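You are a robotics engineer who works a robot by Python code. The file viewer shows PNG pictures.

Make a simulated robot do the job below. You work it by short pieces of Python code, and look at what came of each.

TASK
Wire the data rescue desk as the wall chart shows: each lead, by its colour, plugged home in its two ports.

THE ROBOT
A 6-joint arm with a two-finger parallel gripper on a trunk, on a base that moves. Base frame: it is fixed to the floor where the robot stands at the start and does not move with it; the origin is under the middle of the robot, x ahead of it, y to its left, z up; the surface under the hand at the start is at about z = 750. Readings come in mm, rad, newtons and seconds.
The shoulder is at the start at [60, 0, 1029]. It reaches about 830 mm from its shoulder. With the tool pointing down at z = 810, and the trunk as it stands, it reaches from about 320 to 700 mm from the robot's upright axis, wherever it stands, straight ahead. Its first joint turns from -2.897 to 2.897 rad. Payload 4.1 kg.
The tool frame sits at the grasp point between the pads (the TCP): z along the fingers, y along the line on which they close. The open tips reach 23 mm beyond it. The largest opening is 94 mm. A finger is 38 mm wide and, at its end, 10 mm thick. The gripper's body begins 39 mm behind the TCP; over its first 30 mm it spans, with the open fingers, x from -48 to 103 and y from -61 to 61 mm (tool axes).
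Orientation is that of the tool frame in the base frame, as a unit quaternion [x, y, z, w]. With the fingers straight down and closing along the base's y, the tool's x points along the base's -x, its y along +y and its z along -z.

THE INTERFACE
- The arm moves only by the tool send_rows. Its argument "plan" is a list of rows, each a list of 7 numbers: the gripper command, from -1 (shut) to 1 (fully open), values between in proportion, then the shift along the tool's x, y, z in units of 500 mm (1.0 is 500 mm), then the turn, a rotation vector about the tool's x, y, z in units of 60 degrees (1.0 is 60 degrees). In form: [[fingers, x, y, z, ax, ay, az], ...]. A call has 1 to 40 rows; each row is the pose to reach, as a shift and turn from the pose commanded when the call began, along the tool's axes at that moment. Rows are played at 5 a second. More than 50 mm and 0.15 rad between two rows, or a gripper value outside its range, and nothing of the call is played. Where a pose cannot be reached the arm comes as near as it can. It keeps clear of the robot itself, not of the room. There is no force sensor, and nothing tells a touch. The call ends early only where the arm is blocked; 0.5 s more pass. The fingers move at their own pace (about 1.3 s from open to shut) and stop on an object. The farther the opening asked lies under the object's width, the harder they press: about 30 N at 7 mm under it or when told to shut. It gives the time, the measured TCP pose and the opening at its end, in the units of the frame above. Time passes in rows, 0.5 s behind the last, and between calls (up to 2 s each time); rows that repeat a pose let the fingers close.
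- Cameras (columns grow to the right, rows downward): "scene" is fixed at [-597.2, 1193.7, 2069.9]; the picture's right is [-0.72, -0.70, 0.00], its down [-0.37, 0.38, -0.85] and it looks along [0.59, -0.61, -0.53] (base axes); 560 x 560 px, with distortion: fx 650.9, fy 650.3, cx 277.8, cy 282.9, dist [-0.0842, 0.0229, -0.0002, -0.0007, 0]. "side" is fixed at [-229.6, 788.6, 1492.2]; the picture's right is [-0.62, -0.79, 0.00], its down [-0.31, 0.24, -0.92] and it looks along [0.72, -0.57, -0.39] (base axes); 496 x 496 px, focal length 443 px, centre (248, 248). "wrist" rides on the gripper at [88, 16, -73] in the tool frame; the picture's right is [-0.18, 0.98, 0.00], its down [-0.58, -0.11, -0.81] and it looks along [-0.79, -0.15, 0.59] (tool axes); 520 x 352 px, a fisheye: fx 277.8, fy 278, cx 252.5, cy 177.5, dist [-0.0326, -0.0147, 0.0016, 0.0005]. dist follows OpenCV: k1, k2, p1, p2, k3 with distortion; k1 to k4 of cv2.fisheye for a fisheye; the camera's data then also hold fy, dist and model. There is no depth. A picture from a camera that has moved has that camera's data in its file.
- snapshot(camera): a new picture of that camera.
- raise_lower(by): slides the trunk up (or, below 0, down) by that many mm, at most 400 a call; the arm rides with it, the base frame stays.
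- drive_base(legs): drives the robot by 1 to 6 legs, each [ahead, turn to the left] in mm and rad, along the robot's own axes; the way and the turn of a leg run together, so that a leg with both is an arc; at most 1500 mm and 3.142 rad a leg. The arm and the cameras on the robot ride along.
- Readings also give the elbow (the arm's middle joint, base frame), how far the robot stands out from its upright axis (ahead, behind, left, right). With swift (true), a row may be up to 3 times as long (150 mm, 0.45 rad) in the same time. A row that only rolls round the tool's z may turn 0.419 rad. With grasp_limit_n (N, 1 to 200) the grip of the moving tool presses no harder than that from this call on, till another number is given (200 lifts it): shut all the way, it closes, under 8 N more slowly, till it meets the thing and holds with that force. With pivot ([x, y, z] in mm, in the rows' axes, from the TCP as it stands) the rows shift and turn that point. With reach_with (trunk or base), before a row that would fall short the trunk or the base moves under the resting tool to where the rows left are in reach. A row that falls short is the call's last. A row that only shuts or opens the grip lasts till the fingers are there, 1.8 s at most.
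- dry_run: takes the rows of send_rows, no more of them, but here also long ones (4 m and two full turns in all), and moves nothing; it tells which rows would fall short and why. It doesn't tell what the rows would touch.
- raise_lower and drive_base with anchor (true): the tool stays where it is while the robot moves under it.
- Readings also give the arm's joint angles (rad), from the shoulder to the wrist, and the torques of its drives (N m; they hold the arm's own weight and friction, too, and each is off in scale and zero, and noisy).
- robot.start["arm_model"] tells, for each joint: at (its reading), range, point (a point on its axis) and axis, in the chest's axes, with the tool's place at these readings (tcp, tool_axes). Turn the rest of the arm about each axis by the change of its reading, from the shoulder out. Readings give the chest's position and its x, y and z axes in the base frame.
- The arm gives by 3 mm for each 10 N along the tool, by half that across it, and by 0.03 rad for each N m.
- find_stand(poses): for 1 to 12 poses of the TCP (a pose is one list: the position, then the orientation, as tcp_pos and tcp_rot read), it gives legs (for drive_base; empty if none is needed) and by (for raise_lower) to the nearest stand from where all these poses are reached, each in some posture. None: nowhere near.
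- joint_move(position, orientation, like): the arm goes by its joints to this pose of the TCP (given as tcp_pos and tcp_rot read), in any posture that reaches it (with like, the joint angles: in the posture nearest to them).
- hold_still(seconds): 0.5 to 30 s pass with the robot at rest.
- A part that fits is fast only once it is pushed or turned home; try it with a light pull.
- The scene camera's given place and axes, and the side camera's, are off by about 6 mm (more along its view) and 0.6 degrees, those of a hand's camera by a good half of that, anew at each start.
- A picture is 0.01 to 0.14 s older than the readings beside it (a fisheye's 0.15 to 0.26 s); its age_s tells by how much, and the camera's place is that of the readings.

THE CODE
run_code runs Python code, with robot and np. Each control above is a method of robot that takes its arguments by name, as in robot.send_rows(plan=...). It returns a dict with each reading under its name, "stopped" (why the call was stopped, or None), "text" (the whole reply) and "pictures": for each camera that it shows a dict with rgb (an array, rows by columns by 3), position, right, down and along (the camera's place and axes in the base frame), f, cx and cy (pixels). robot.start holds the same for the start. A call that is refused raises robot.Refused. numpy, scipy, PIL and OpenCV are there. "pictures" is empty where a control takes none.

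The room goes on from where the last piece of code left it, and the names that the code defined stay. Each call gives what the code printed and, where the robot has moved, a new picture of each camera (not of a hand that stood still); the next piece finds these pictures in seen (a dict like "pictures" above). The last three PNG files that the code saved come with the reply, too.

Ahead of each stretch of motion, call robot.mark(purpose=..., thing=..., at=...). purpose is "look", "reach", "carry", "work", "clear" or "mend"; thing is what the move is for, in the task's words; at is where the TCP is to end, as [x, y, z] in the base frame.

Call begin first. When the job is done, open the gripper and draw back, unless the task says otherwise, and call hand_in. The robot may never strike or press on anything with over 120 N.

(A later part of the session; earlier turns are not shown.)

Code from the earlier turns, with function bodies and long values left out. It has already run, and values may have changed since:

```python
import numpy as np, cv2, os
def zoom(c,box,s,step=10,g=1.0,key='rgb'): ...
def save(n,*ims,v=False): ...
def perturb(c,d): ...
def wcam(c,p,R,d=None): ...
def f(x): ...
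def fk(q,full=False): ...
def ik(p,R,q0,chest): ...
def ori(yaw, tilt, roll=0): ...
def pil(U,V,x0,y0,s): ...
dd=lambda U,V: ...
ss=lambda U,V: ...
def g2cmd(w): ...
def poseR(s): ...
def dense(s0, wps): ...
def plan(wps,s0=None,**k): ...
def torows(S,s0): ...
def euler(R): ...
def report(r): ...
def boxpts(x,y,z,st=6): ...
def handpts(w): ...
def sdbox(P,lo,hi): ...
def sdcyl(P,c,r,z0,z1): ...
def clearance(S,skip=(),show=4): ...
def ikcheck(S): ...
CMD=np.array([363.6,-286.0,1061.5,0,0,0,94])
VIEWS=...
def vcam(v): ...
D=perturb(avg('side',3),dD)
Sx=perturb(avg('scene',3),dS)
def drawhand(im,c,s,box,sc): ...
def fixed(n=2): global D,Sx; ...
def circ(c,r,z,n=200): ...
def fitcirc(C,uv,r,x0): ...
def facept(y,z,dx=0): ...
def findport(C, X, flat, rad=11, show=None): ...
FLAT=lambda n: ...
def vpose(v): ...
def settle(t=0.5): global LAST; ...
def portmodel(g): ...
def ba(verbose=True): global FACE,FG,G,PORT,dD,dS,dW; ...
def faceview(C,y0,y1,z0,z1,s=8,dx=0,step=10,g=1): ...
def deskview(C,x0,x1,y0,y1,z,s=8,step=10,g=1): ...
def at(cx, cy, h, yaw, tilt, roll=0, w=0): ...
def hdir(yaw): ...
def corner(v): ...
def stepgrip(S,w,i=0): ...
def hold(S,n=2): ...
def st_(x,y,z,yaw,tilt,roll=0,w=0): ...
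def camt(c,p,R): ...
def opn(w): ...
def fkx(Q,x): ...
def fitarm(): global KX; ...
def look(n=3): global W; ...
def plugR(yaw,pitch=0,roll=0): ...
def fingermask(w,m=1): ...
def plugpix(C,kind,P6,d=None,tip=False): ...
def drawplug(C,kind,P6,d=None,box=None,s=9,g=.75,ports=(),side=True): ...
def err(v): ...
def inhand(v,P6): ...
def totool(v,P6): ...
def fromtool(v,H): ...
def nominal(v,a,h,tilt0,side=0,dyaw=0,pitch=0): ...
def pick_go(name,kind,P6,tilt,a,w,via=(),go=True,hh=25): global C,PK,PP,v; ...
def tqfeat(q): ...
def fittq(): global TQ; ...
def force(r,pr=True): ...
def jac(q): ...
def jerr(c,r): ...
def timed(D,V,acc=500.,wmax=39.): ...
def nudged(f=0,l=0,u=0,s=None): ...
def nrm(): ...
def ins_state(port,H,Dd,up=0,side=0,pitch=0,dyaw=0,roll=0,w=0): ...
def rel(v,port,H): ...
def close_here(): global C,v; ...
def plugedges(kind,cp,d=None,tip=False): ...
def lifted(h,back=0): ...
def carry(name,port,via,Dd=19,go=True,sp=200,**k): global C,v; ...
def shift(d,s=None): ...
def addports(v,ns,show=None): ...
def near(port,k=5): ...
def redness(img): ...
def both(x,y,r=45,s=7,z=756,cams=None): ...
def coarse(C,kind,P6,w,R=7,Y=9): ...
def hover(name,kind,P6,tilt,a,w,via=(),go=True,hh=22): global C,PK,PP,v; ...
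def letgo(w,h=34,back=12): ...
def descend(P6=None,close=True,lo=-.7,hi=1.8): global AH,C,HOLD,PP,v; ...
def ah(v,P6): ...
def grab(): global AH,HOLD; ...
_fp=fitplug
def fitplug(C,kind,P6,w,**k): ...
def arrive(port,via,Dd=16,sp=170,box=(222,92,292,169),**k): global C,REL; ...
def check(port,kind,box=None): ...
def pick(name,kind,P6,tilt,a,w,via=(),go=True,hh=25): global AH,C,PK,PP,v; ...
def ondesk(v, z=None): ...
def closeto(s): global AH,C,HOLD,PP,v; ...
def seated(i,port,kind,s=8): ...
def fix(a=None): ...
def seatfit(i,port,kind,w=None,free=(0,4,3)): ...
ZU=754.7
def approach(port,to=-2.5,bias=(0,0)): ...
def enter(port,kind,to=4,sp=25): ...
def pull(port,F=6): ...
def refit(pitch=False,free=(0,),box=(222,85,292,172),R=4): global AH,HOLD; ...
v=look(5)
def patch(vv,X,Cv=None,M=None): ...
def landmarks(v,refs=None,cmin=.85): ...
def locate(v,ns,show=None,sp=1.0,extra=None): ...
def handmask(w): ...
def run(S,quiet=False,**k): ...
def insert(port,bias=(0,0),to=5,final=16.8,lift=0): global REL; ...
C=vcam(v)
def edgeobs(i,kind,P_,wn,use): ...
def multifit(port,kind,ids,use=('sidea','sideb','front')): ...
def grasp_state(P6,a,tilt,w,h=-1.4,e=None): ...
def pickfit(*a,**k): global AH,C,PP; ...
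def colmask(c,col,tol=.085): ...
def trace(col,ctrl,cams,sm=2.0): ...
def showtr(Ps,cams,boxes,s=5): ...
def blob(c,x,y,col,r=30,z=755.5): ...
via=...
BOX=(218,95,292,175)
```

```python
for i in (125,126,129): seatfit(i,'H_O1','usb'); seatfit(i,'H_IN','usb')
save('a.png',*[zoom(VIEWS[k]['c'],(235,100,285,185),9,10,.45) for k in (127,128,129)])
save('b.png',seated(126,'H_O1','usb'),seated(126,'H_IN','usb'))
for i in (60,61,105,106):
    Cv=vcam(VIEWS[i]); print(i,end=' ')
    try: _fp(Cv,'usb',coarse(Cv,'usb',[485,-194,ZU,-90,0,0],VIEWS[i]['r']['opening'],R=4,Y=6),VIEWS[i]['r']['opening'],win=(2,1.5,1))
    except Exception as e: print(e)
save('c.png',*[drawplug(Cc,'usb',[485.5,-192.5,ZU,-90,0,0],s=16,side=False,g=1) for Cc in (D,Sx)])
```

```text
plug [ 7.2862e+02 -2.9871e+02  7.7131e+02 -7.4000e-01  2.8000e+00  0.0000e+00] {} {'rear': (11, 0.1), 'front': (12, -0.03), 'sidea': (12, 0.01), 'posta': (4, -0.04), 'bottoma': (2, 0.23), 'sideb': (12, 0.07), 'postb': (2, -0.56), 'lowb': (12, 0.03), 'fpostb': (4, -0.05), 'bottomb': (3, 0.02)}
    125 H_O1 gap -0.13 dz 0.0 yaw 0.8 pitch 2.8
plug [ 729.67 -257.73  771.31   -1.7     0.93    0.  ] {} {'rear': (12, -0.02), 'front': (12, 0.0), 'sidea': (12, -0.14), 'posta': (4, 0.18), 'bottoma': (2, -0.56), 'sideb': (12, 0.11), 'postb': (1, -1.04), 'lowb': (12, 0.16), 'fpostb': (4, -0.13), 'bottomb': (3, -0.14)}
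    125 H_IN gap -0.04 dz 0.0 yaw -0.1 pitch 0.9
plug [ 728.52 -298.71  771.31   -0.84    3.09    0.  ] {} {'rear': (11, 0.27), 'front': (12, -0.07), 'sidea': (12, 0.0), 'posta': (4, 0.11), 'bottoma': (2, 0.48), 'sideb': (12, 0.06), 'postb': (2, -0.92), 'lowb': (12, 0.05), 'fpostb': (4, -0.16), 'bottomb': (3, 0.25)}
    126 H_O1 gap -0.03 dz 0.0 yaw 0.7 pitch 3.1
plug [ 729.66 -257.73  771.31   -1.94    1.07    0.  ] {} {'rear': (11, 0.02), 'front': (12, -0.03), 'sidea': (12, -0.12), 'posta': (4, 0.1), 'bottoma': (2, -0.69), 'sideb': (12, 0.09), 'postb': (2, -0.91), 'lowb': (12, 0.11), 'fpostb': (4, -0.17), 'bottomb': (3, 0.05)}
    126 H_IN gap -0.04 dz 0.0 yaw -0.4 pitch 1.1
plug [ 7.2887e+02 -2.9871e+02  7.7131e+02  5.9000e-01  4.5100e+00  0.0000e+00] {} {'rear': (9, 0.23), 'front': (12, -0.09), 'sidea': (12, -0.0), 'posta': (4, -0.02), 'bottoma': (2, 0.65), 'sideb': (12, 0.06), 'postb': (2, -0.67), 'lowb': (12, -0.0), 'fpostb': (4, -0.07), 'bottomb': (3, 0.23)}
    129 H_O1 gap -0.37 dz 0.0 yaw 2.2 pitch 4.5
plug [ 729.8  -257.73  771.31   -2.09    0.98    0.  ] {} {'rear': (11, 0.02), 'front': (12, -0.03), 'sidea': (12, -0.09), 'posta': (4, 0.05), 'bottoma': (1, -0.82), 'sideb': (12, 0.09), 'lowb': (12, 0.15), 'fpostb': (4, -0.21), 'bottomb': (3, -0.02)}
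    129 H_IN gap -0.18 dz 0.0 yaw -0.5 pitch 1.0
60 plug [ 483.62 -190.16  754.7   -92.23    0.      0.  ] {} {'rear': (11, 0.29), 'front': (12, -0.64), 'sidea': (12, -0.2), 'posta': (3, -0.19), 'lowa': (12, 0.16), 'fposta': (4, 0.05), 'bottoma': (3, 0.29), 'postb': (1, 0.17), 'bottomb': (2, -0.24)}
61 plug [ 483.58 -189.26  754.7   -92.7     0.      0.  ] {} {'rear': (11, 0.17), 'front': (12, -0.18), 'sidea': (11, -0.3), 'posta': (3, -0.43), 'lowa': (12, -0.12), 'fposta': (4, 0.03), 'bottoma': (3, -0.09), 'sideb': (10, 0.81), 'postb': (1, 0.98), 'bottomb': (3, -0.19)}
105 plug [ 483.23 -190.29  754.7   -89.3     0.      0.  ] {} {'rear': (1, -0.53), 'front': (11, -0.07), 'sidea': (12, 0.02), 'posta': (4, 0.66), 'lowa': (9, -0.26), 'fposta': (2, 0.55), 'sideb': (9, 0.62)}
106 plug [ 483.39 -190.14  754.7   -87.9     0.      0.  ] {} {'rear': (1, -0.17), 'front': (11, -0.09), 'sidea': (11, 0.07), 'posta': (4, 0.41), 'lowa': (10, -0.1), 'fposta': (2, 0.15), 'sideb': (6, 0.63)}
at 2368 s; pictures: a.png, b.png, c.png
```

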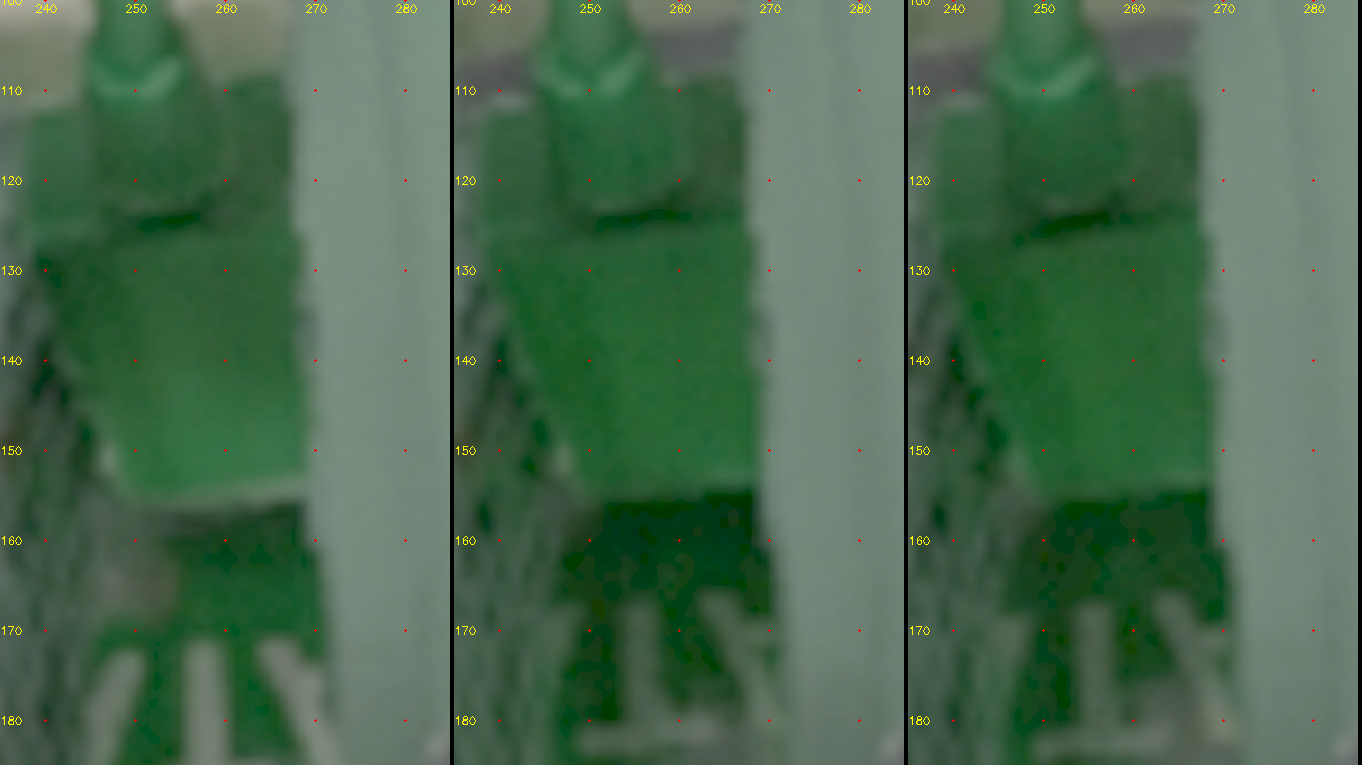

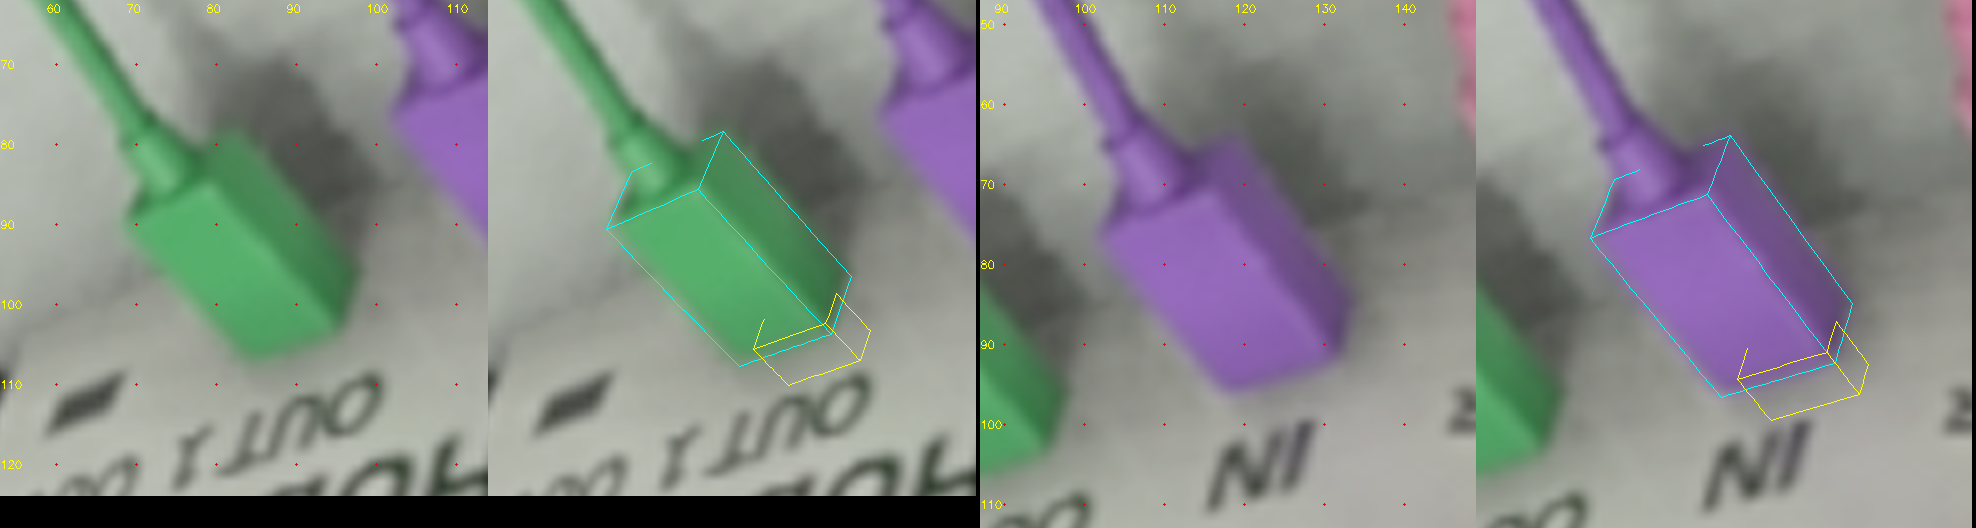

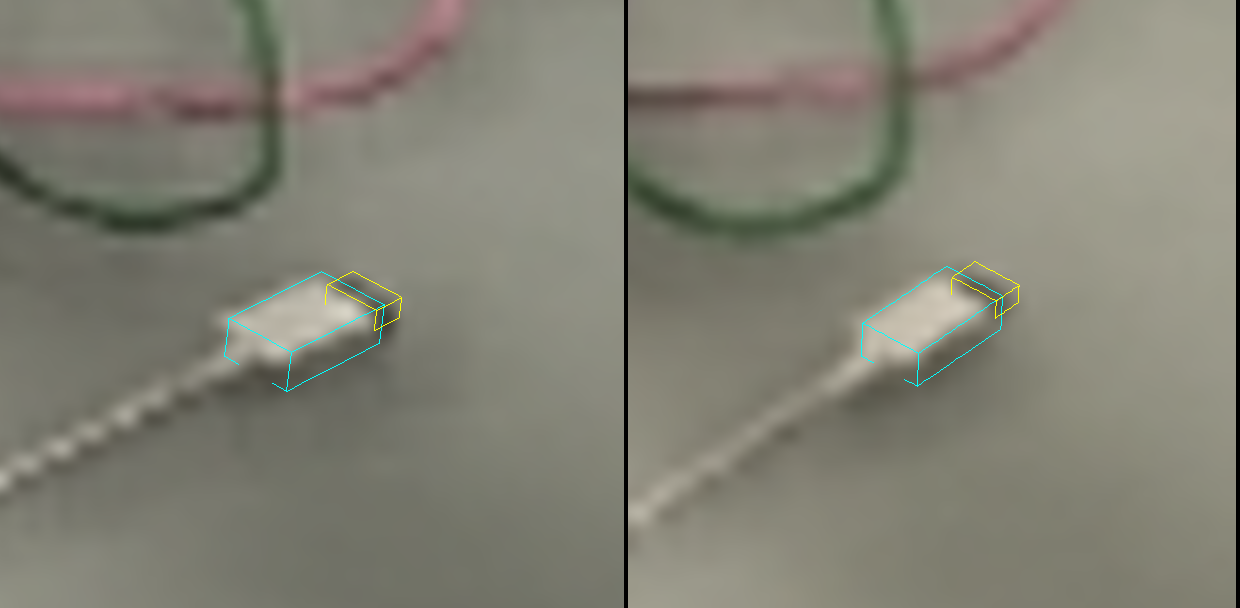

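```python
save('a.png',zoom(D,(285,258,385,330),12,10,.9),v=True)
save('b.png',zoom(Sx,(270,280,370,352),12,10,.9),v=True)
save('c.png',*both(600,-290,r=140,s=2.6,z=753))
```

```text
at 2368 s; pictures: a.png, b.png, c.png
```

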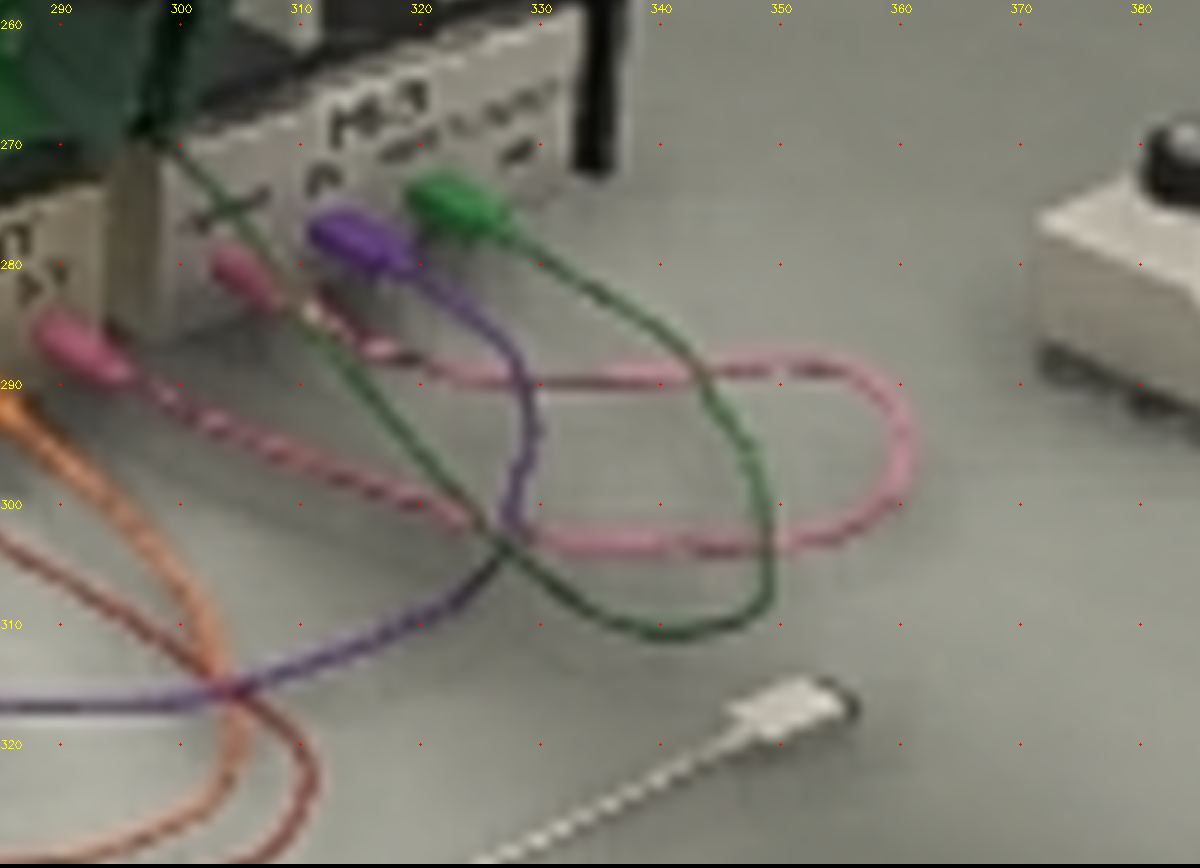

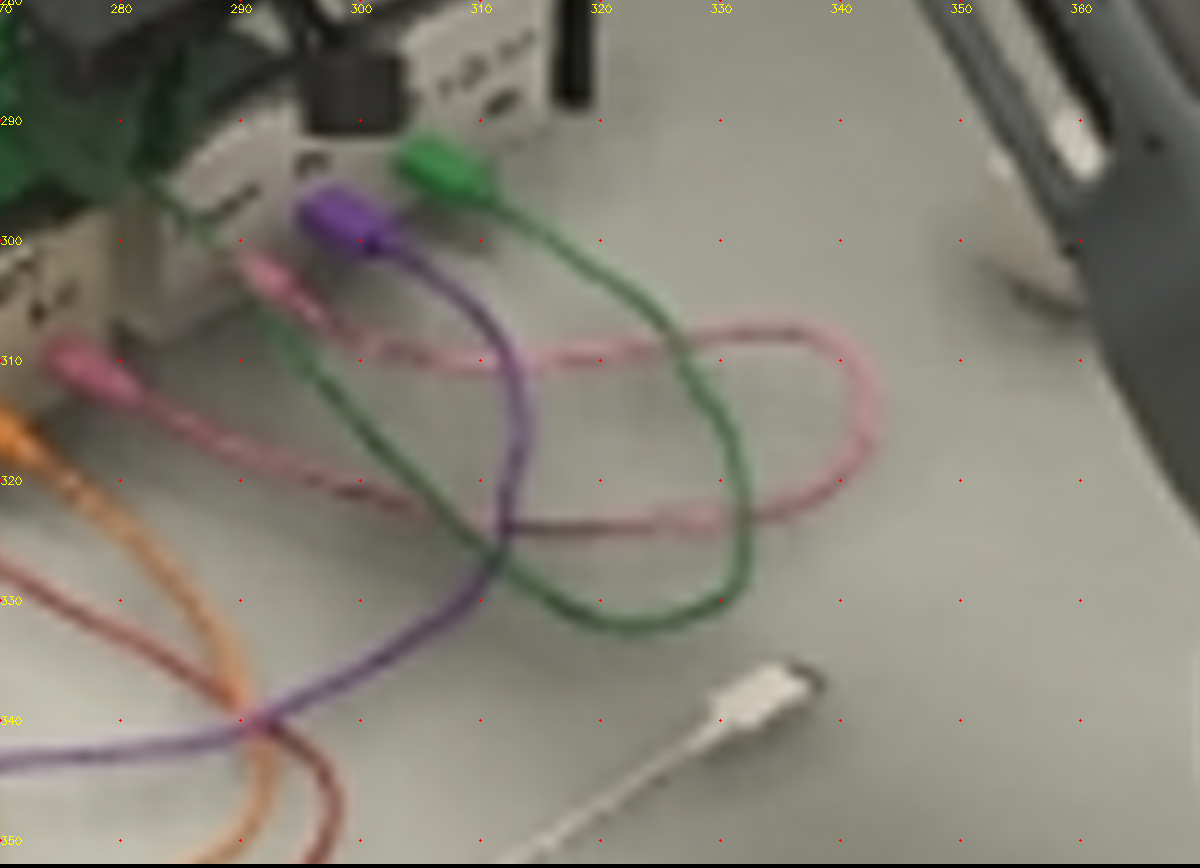

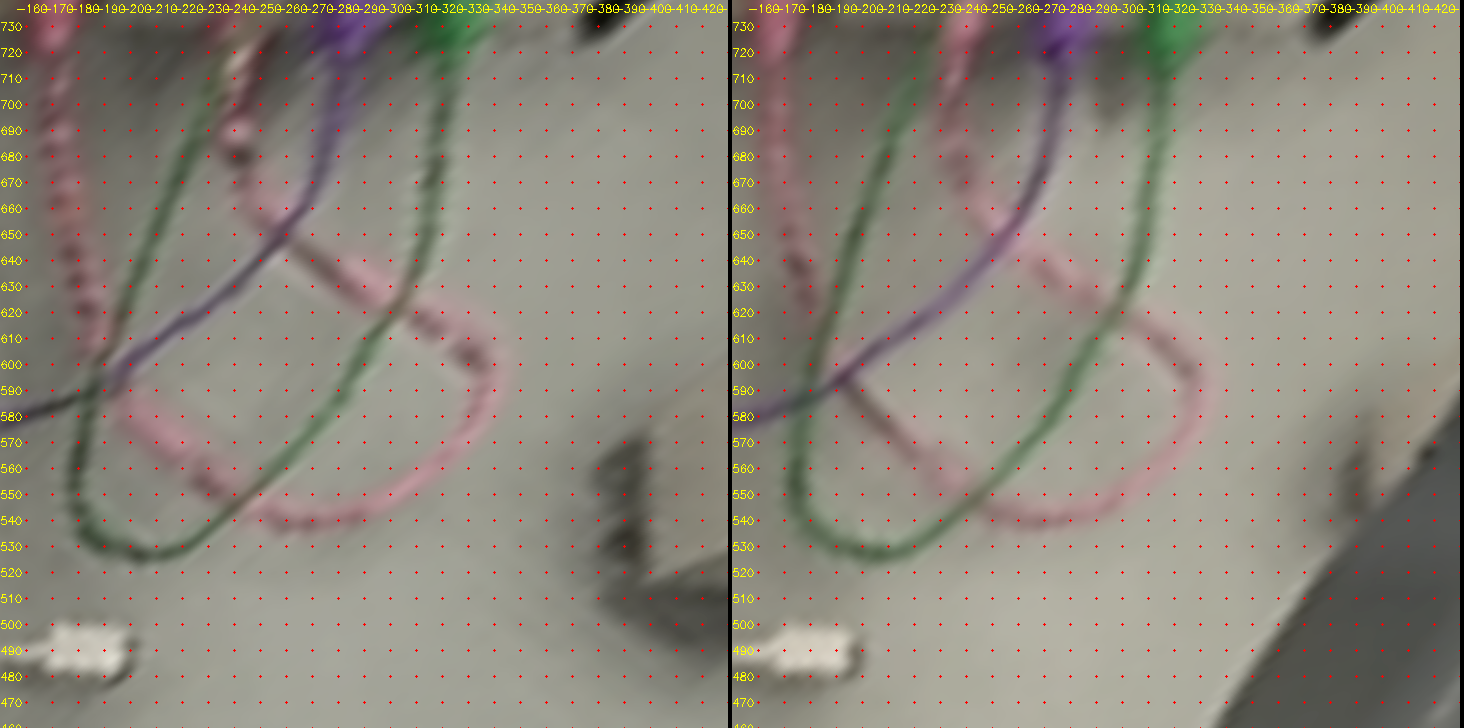

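```python
c0=CMD.copy(); l=lifted(28,16); l[6]=24; CMD[6]=24
via=[(l,110,14),(st_(620,-146,915,-22,15,0,25),220,50),(st_(505,-156,870,-82,22.5,0,25),220,50)]
S=pick('white lead','usb',[484.3,-190,ZU,-90.5,0,0],22.5,39,25,via=via,go=False)
CMD[:]=c0
print(np.round(S,0))
```

```text
clear: [(('finger', 'chip'), 14.2, 0), (('finger', 'shelf'), 36.1, 0), (('rail', 'chip'), 38.7, 0), (('bulge', 'chip'), 44.9, 0)] rows 17
ik err 0.0 qmin [ 0.24  0.45  1.34 -1.04  0.45 -0.28] qmax [0.27 0.82 2.14 0.07 0.78 2.3 ] maxstep [0.01 0.08 0.13 0.11 0.07 0.23]
[[ 697. -143.  885.   -2.   12.    0.   25.]
 [ 683. -143.  903.   -3.   12.    0.   25.]
 [ 661. -144.  909.   -9.   13.    0.   25.]
 [ 639. -145.  911.  -17.   14.    0.   25.]
 [ 621. -146.  910.  -24.   15.    0.   25.]
 [ 604. -148.  907.  -31.   16.    0.   25.]
 [ 589. -149.  902.  -38.   17.    0.   25.]
 [ 575. -150.  897.  -46.   18.    0.   25.]
 [ 561. -151.  892.  -53.   19.    0.   25.]
 [ 546. -152.  886.  -60.   20.    0.   25.]
 [ 532. -154.  879.  -68.   21.    0.   25.]
 [ 518. -155.  870.  -75.   22.    0.   25.]
 [ 503. -156.  854.  -82.   22.    0.   25.]
 [ 490. -157.  822.  -88.   22.    0.   25.]
 [ 485. -158.  796.  -90.   22.    0.   25.]
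 [ 485. -159.  785.  -90.   22.    0.   25.]
 [ 485. -160.  777.  -90.   22.    0.   25.]]
at 2368 s; pictures: none, as the robot has not moved
```

```python
via=[letgo(24,28,16),(st_(620,-146,915,-22,15,0,25),220,50),(st_(505,-156,870,-82,22.5,0,25),220,50)]
pickfit('white lead','usb',[484.3,-190,ZU,-90.5,0,0],22.5,39,25,via=via)
fixed(2); save('b.png',zoom(D,(130,235,400,410),5,0,.85))
```

```text
clear: [(('finger', 'chip'), 14.2, 0), (('finger', 'shelf'), 36.1, 0), (('rail', 'chip'), 38.7, 0), (('bulge', 'chip'), 44.9, 0)] rows 17
ik err 0.0 qmin [ 0.24  0.44  1.34 -1.04  0.45 -0.28] qmax [0.27 0.82 2.14 0.07 0.77 2.31] maxstep [0.01 0.08 0.13 0.11 0.06 0.23]
t 2372.7 stopped None | tcp [ 484.  -159.7  778.4] [-9.043e+01  2.235e+01 -8.000e-02] open 24.8 | read-cmd [-0.6  0.1  1. ] [ 0.07 -0.15 -0.08] | q [ 0.255  0.684  2.117 -1.031  0.443  2.288] tq [ 8.000e-02 -1.071e+01 -2.750e+00 -1.500e-01 -2.700e-01 -1.000e-02]
view 130 cam-cmd [-1.  -1.3  1.3] fk-cmd [ 0.1 -1.8  2.1] [ 0.2  -0.17  0.04]
force on hand ~ [-1.4  0.3  8. ] res [ 0.08  2.53  0.76  0.12 -0.61]
plug [ 485.31 -190.87  754.7   -91.5     0.      0.  ] {} {'rear': (12, 0.07), 'front': (11, -0.3), 'sidea': (3, -0.64), 'posta': (3, -0.45), 'bottoma': (3, 0.08), 'sideb': (8, -0.26), 'postb': (2, 0.27), 'lowb': (12, 0.05), 'fpostb': (1, -0.53), 'bottomb': (3, -0.6)}
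a,side,h,tilt,dyaw [38.17  0.78  3.69 22.33 -1.2 ] corner z 751.01
dz -0.86
plug [ 485.2  -189.94  754.7   -91.56    0.      0.  ] {} {'rear': (12, -0.06), 'front': (6, 0.06), 'sidea': (10, -0.48), 'posta': (2, -0.01), 'bottoma': (2, 0.13), 'sideb': (11, -0.09), 'postb': (3, 0.75), 'lowb': (12, 0.26), 'fpostb': (1, -0.69), 'bottomb': (1, -0.78)}
a,side,h,tilt,dyaw [37.24  0.66  4.55 22.33 -1.26] corner z 750.15
at 2373 s; pictures: scene, wrist, side, a.png, b.png
```

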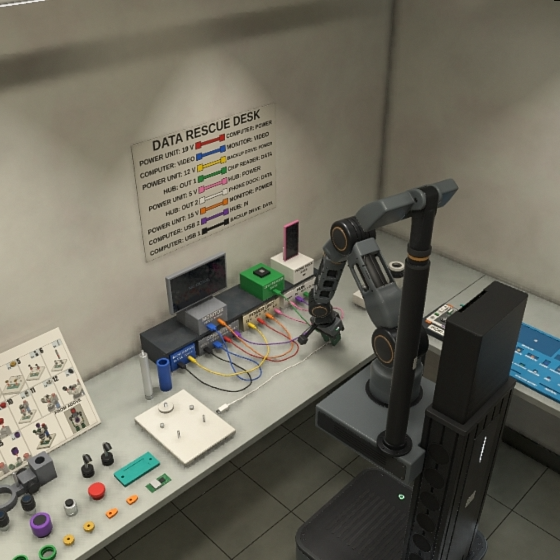

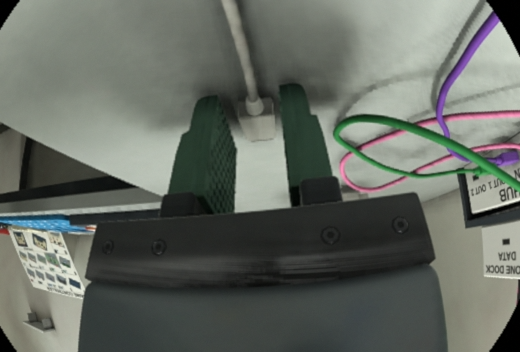

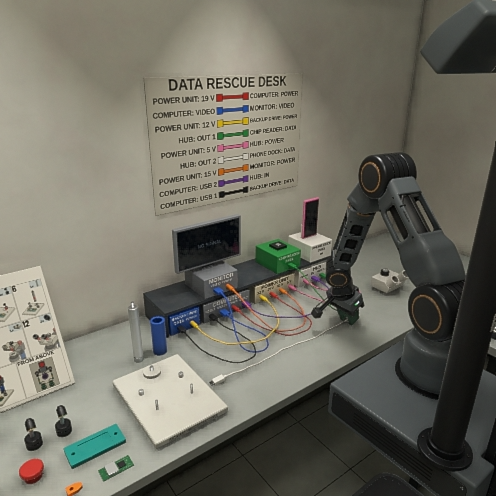

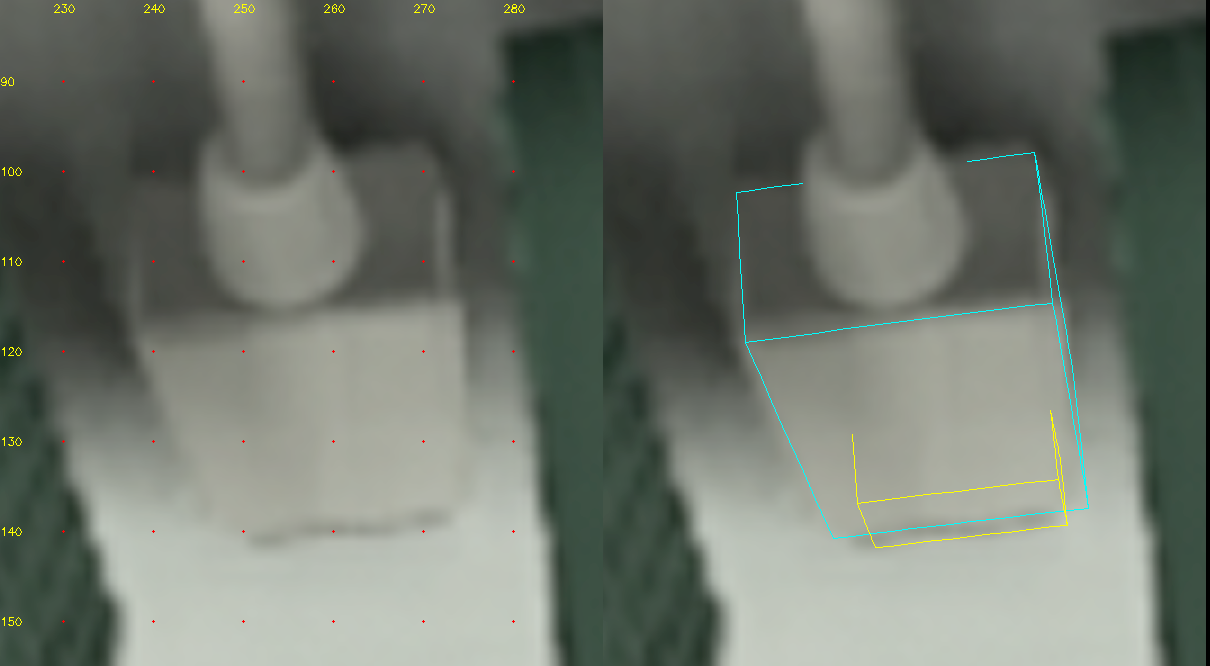

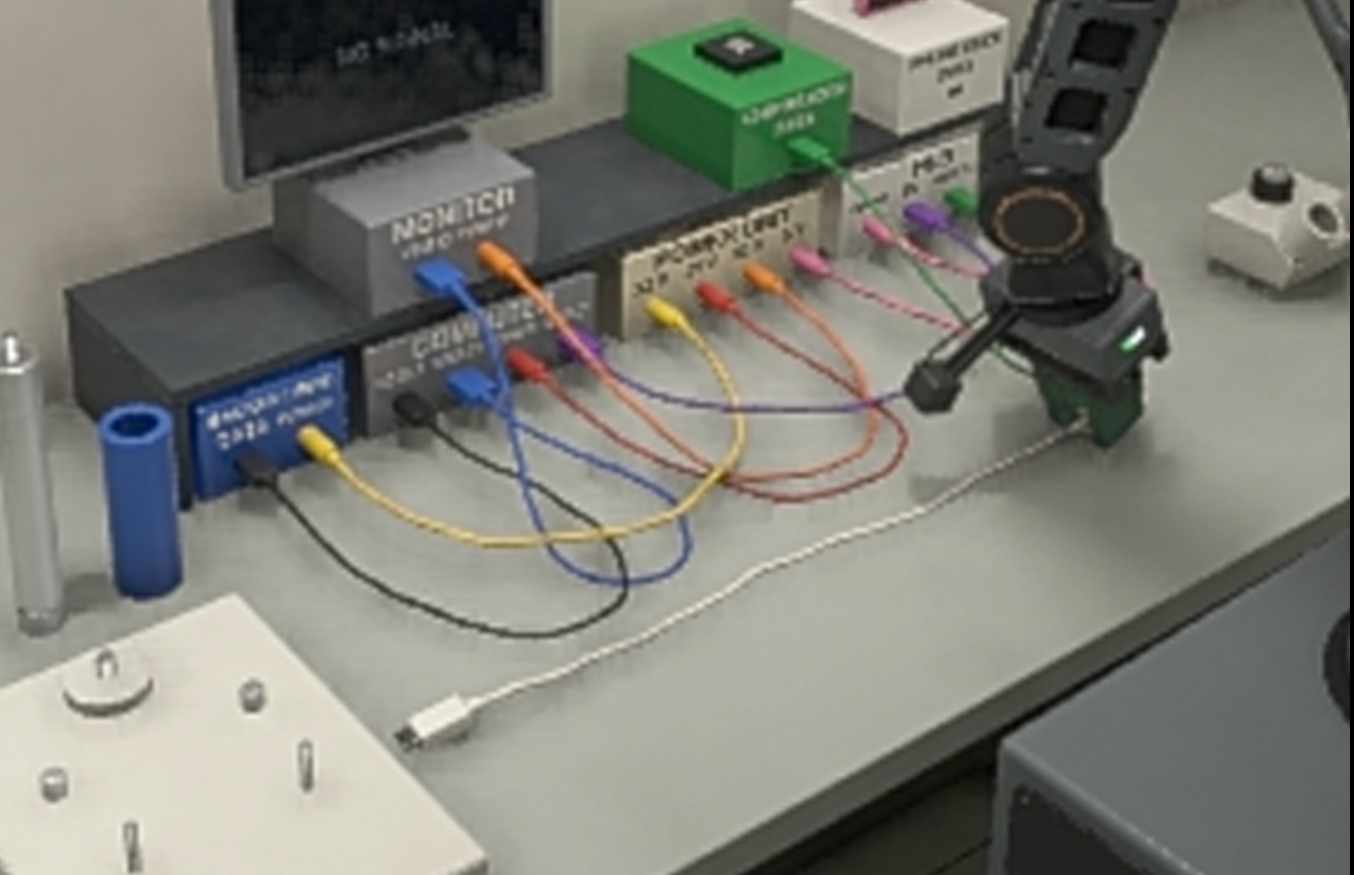

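```python
PP,_=fitplug(C,'usb',[484.3,-189.5,ZU,-95,0,0],25,win=(2,1.5,1)); AH=ah(v,PP); save('a.png',drawplug(C,'usb',PP,s=9))
```

```text
plug [ 484.14 -189.11  754.7   -94.82    0.      0.  ] {} {'rear': (12, -0.03), 'front': (10, -0.09), 'sidea': (10, -0.32), 'posta': (3, -0.02), 'bottoma': (3, -0.43), 'sideb': (11, 0.25), 'postb': (4, 0.03), 'bottomb': (3, -0.5)}
a,side,h,tilt,dyaw [36.41 -0.41  4.55 22.33 -4.52] corner z 750.15
at 2373 s; pictures: a.png
```

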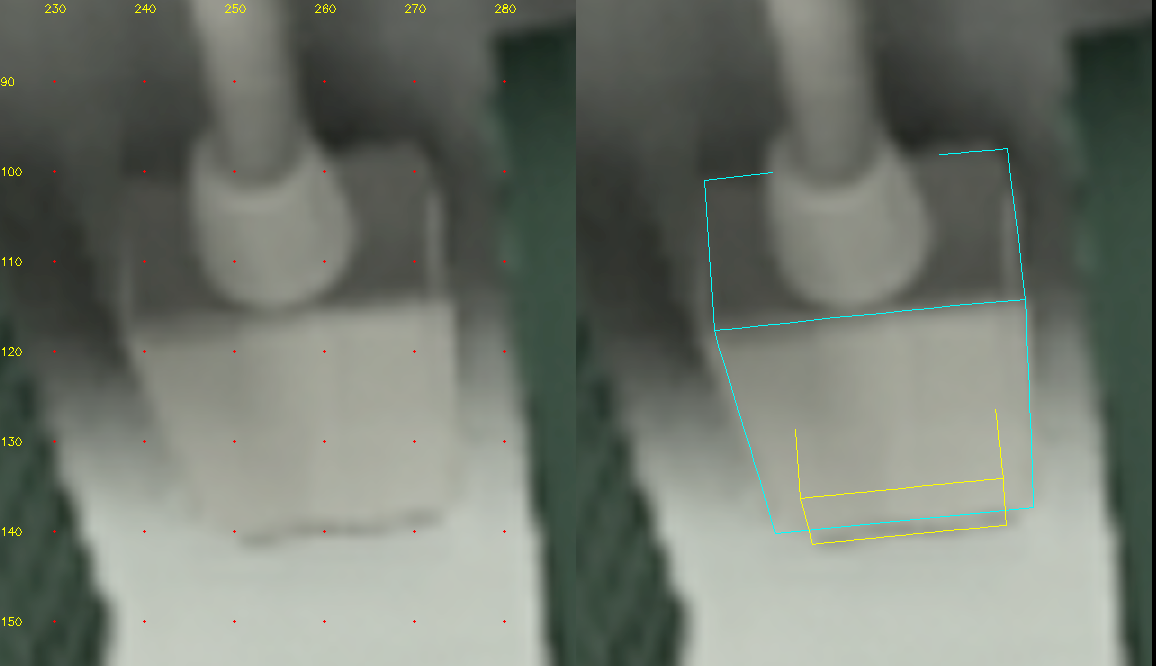

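```python
closeto(fix(38.6))
via=[(nudged(25,-6,50),110,25),(st_(462,-320,885,-80,24,0,0),170,60),(st_(485,-500,900,-55,26,0,0),150,70),(st_(610,-420,900,-12,24,0,0),160,50),(st_(648,-345,872,-1.6,22.5,0,0),140,35)]
S=carry('white lead','H_O2',via,Dd=16,sp=110,go=False,pitch=.4); print(np.round(S))
r=robot.dry_run(plan=[[float(x) for x in row] for row in torows(S,CMD)]); print(r['text'][:400])
```

```text
t 2374.1 stopped None | tcp [ 485.5 -159.3  778.9] [-9.480e+01  2.221e+01 -5.000e-02] open 15.1 | read-cmd [-0.8 -1.7  1.5] [ 0.21 -0.29 -0.05] | q [ 0.246  0.693  2.096 -0.958  0.475  2.297] tq [ -0.42 -11.25  -3.69  -0.21  -0.53   0.03]
view 131 cam-cmd [-0.5 -1.4  1.7] fk-cmd [-0.9 -1.7  1.8] [ 0.29 -0.21 -0.07]
force on hand ~ [-3.2 -0.1  7.8] res [-0.42  2.12 -0.15  0.06 -0.88]
dz -0.56
a,side,h,tilt,dyaw [38.66  1.24  4.55 22.29 -0.1 ] corner z 750.15
refit da 2.3 g 2.3 -> a 40.96 h 4.55 tilt 22.29
clear: [(('finger', 'table'), 5.3, 0), (('finger', 'lower'), 21.8, 26), (('bulge', 'dock'), 24.1, 26), (('rail', 'bino'), 25.8, 23)] rows 27
ik err 0.0 qmin [ 0.25  0.48  1.06 -0.95  0.4  -0.9 ] qmax [0.9  1.14 2.12 0.39 0.71 2.28] maxstep [0.08 0.06 0.11 0.16 0.05 0.28]
[[ 485. -161.  784.  -95.   22.    0.    0.]
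 [ 482. -170.  802.  -95.   22.    0.    0.]
 [ 479. -182.  822.  -95.   23.    0.    0.]
 [ 475. -207.  838.  -92.   23.    0.    0.]
 [ 472. -238.  851.  -89.   23.    0.    0.]
 [ 468. -268.  863.  -86.   23.    0.    0.]
 [ 466. -299.  874.  -82.   24.    0.    0.]
 [ 466. -330.  882.  -78.   24.    0.    0.]
 [ 467. -360.  888.  -74.   24.    0.    0.]
 [ 471. -389.  891.  -70.   25.    0.    0.]
 [ 475. -418.  893.  -66.   25.    0.    0.]
 [ 479. -447.  896.  -62.   25.    0.    0.]
 [ 491. -469.  898.  -55.   26.    0.    0.]
 [ 509. -476.  899.  -48.   26.    0.    0.]
 [ 529. -470.  900.  -40.   25.    0.    0.]
 [ 551. -458.  900.  -32.   25.    0.    0.]
 [ 573. -444.  900.  -25.   25.    0.    0.]
 [ 596. -426.  898.  -17.   24.    0.    0.]
 [ 615. -404.  893.  -11.   24.    0.    0.]
 [ 629. -382.  886.   -7.   23.    0.    0.]
 [ 641. -360.  875.   -4.   23.    0.    0.]
 [ 649. -346.  856.   -2.   23.    0.    0.]
 [ 653. -341.  835.   -2.   23.    0.    0.]
 [ 655. -339.  814.   -2.   23.    0.    0.]
 [ 663. -338.  799.   -2.   23.    0.    0.]
 [ 673. -338.  796.   -2.   23.    0.    0.]
 [ 679. -338.  795.   -2.   23.    0.    0.]]
every row is in reach
at 2374 s; pictures: scene, wrist, side, a.png
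```

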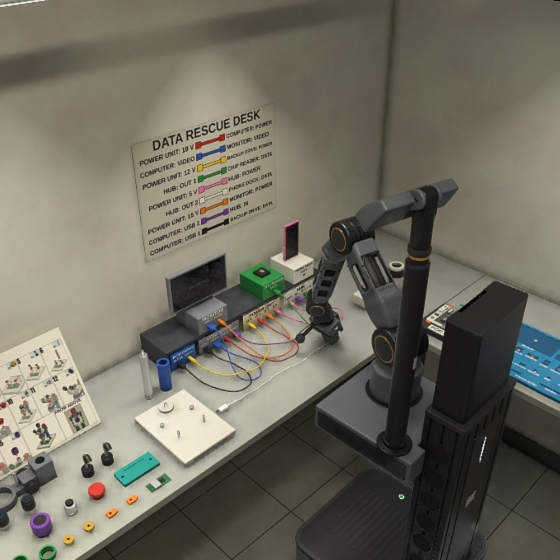

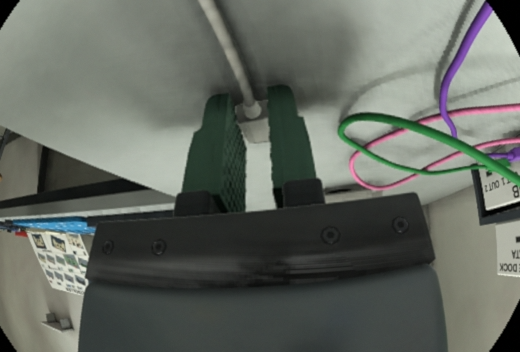

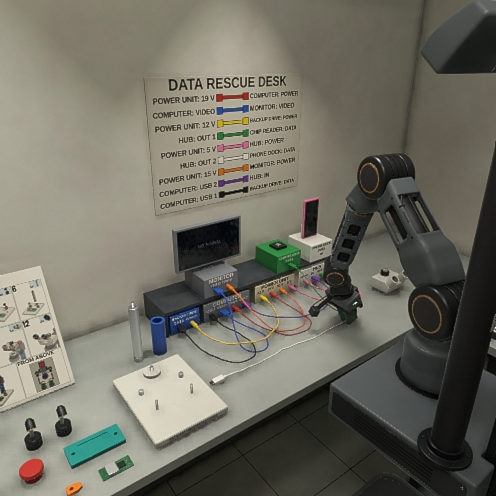

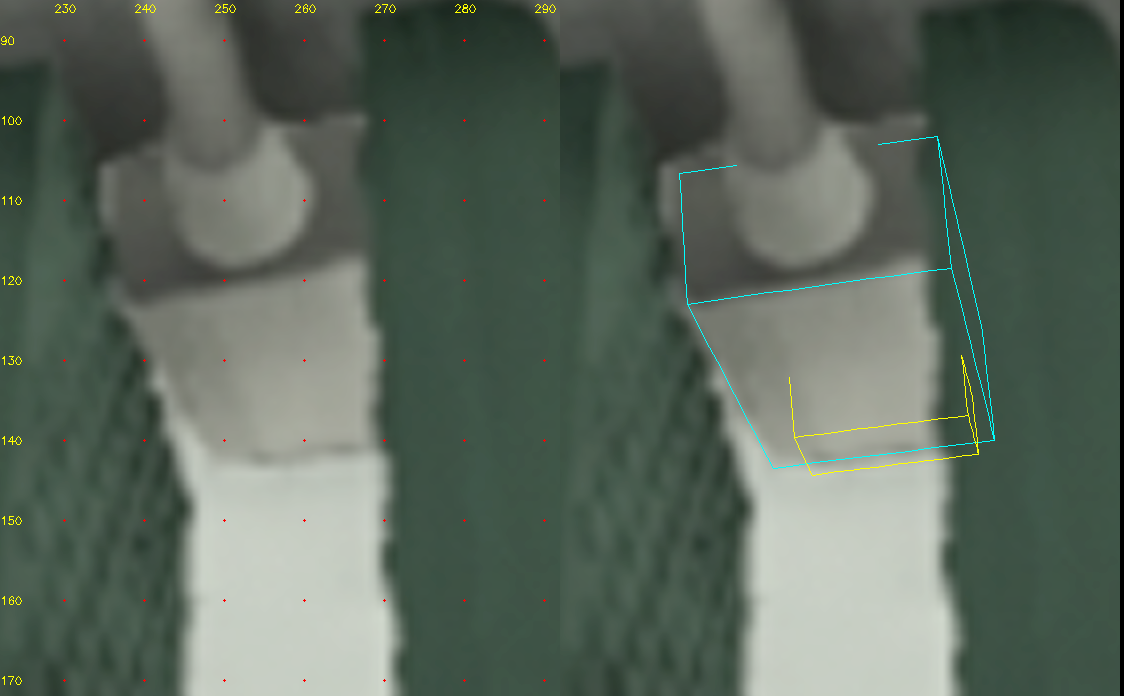

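```python
AH[0]=39.5; HOLD=nominal(v,39.5,4.6,AH[3]); BOX=(218,85,292,162)
via=[(nudged(25,-6,50),110,25),(st_(462,-320,885,-80,24,0,0),170,60),(st_(485,-490,900,-55,26,0,0),150,70),(st_(610,-415,900,-12,24,0,0),160,50),(st_(648,-345,872,-1.6,22.5,0,0),140,35)]
arrive('H_O2',via,sp=110,box=BOX,pitch=.4)
```

```text
clear: [(('finger', 'table'), 5.1, 0), (('finger', 'lower'), 20.4, 26), (('bulge', 'dock'), 22.6, 26), (('rail', 'bino'), 26.7, 23)] rows 27
ik err 0.0 qmin [ 0.25  0.48  1.06 -0.95  0.39 -0.89] qmax [0.89 1.14 2.12 0.39 0.7  2.28] maxstep [0.08 0.06 0.11 0.16 0.05 0.28]
t 2380.4 stopped None | tcp [ 681.3 -339.5  793.9] [-1.48 22.84  0.18] open 15.1 | read-cmd [ 0.7 -1.1 -1.1] [0.09 0.15 0.18] | q [ 0.607  1.143  1.056  0.367  0.641 -0.841] tq [  0.36 -20.39  -6.87   0.05  -0.26   0.  ]
view 132 cam-cmd [ 0.7 -0.5 -1.7] fk-cmd [ 0.6 -0.5 -1.7] [-0.01  0.03  0.28]
DOCK x | 
located: dp [ 0.16 -0.01 -0.08] dr [-0.01  0.   -0.  ] ports 0 [] labels 5 rms 0.12
tip rel. port: along -6.25 left -0.36 up -1.71 | yaw -0.02 pitch 0.43 roll 0.28
force on hand ~ [ 1.1 -0.1 -0.9] res [ 0.36 -0.47  0.24  0.    0.04]
at 2380 s; pictures: scene, wrist, side, a.png, b.png
```

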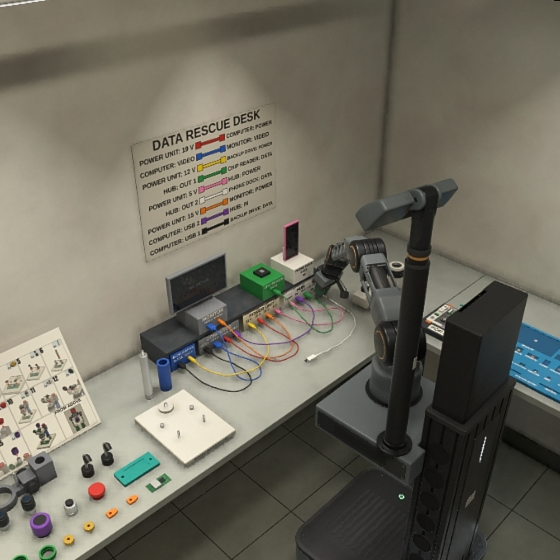

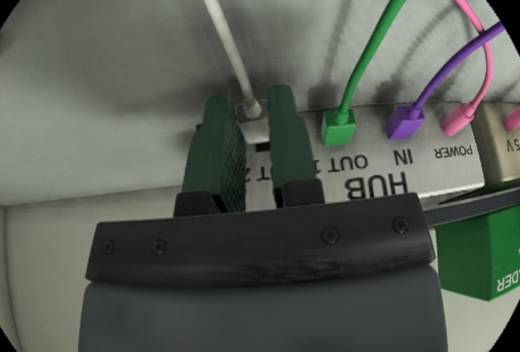

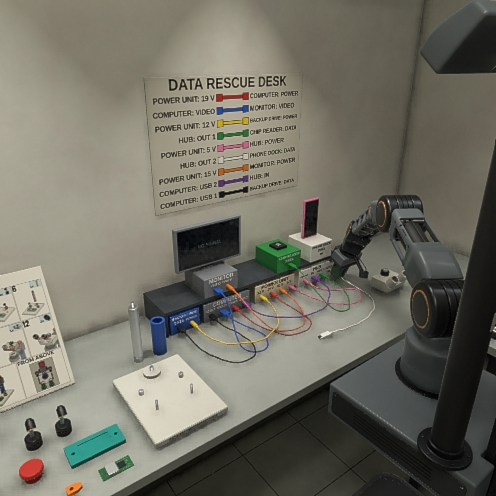

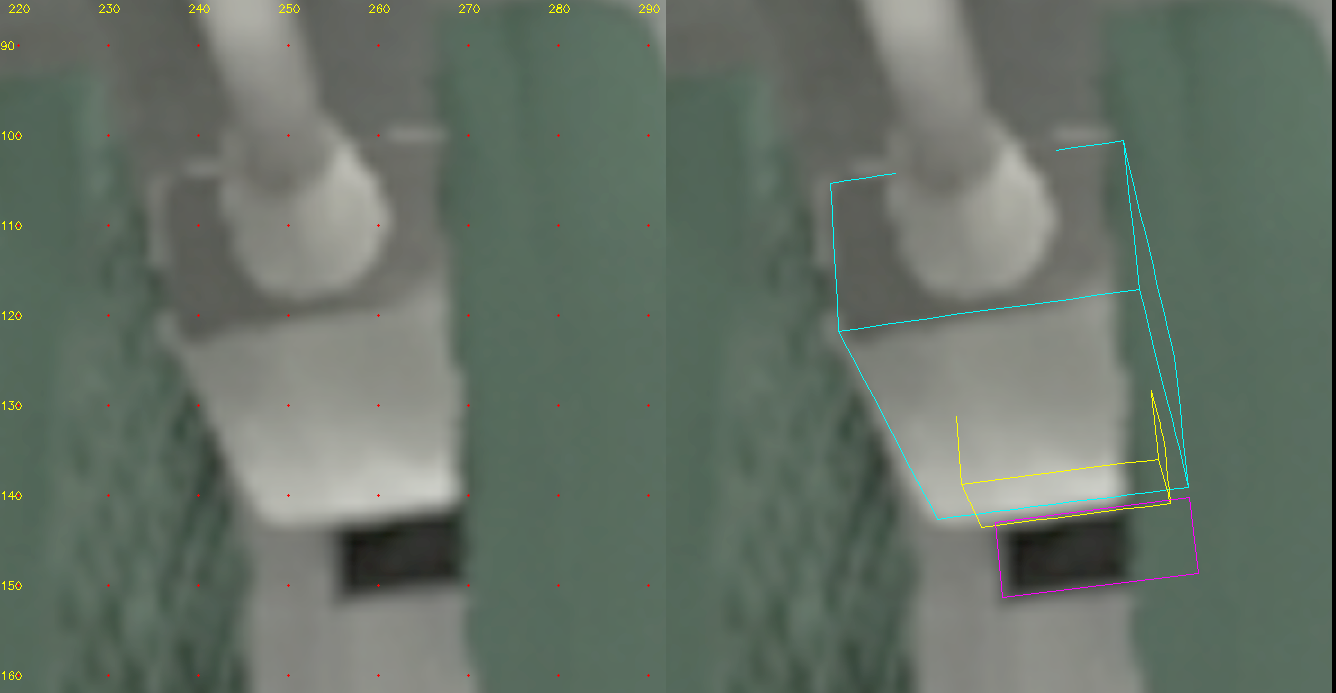

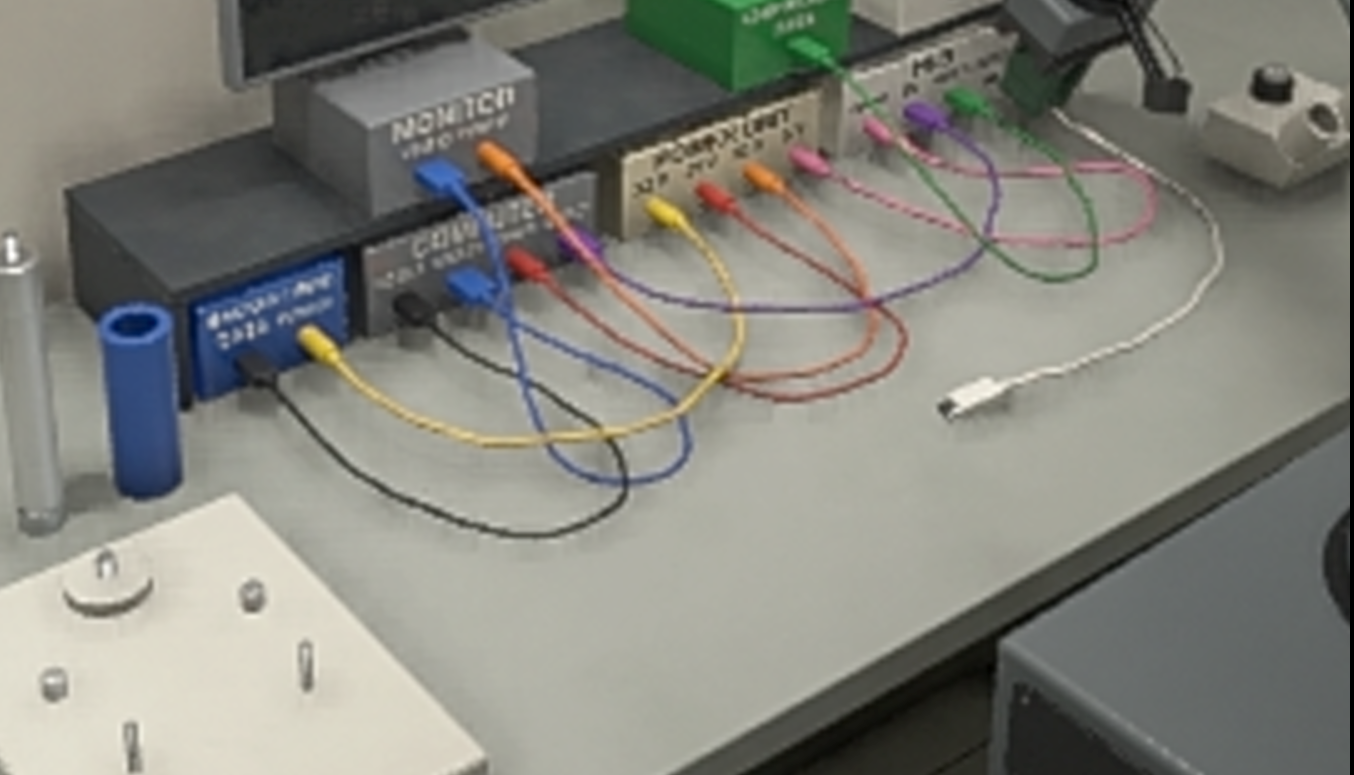

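```python
approach('H_O2',to=-2.5,bias=(.25,.1))
```

```text
t 2381.6 stopped None | tcp [ 684.6 -338.6  795.2] [-1.48 22.84  0.18] open 15.1 | read-cmd [ 0.3 -0.7 -1.6] [0.09 0.15 0.18] | q [ 0.604  1.148  1.038  0.361  0.649 -0.831] tq [  0.08 -19.85  -7.35   0.06  -0.26  -0.02]
view 133 cam-cmd [-0.3 -0.6 -2.2] fk-cmd [ 0.5 -1.4 -1. ] [-0.04  0.19  0.18]
DOCK x | 
located: dp [-0.59  0.64 -0.74] dr [-0.  0.  0.] ports 0 [] labels 5 rms 0.08
tip rel. port: along -3.28 left -0.07 up 0.26 | yaw -0.04 pitch 0.59 roll 0.18
force on hand ~ [ 0.   0.1 -0. ] res [ 0.08  0.14 -0.19  0.01  0.05]
at 2382 s; pictures: scene, wrist, side, a.png
```

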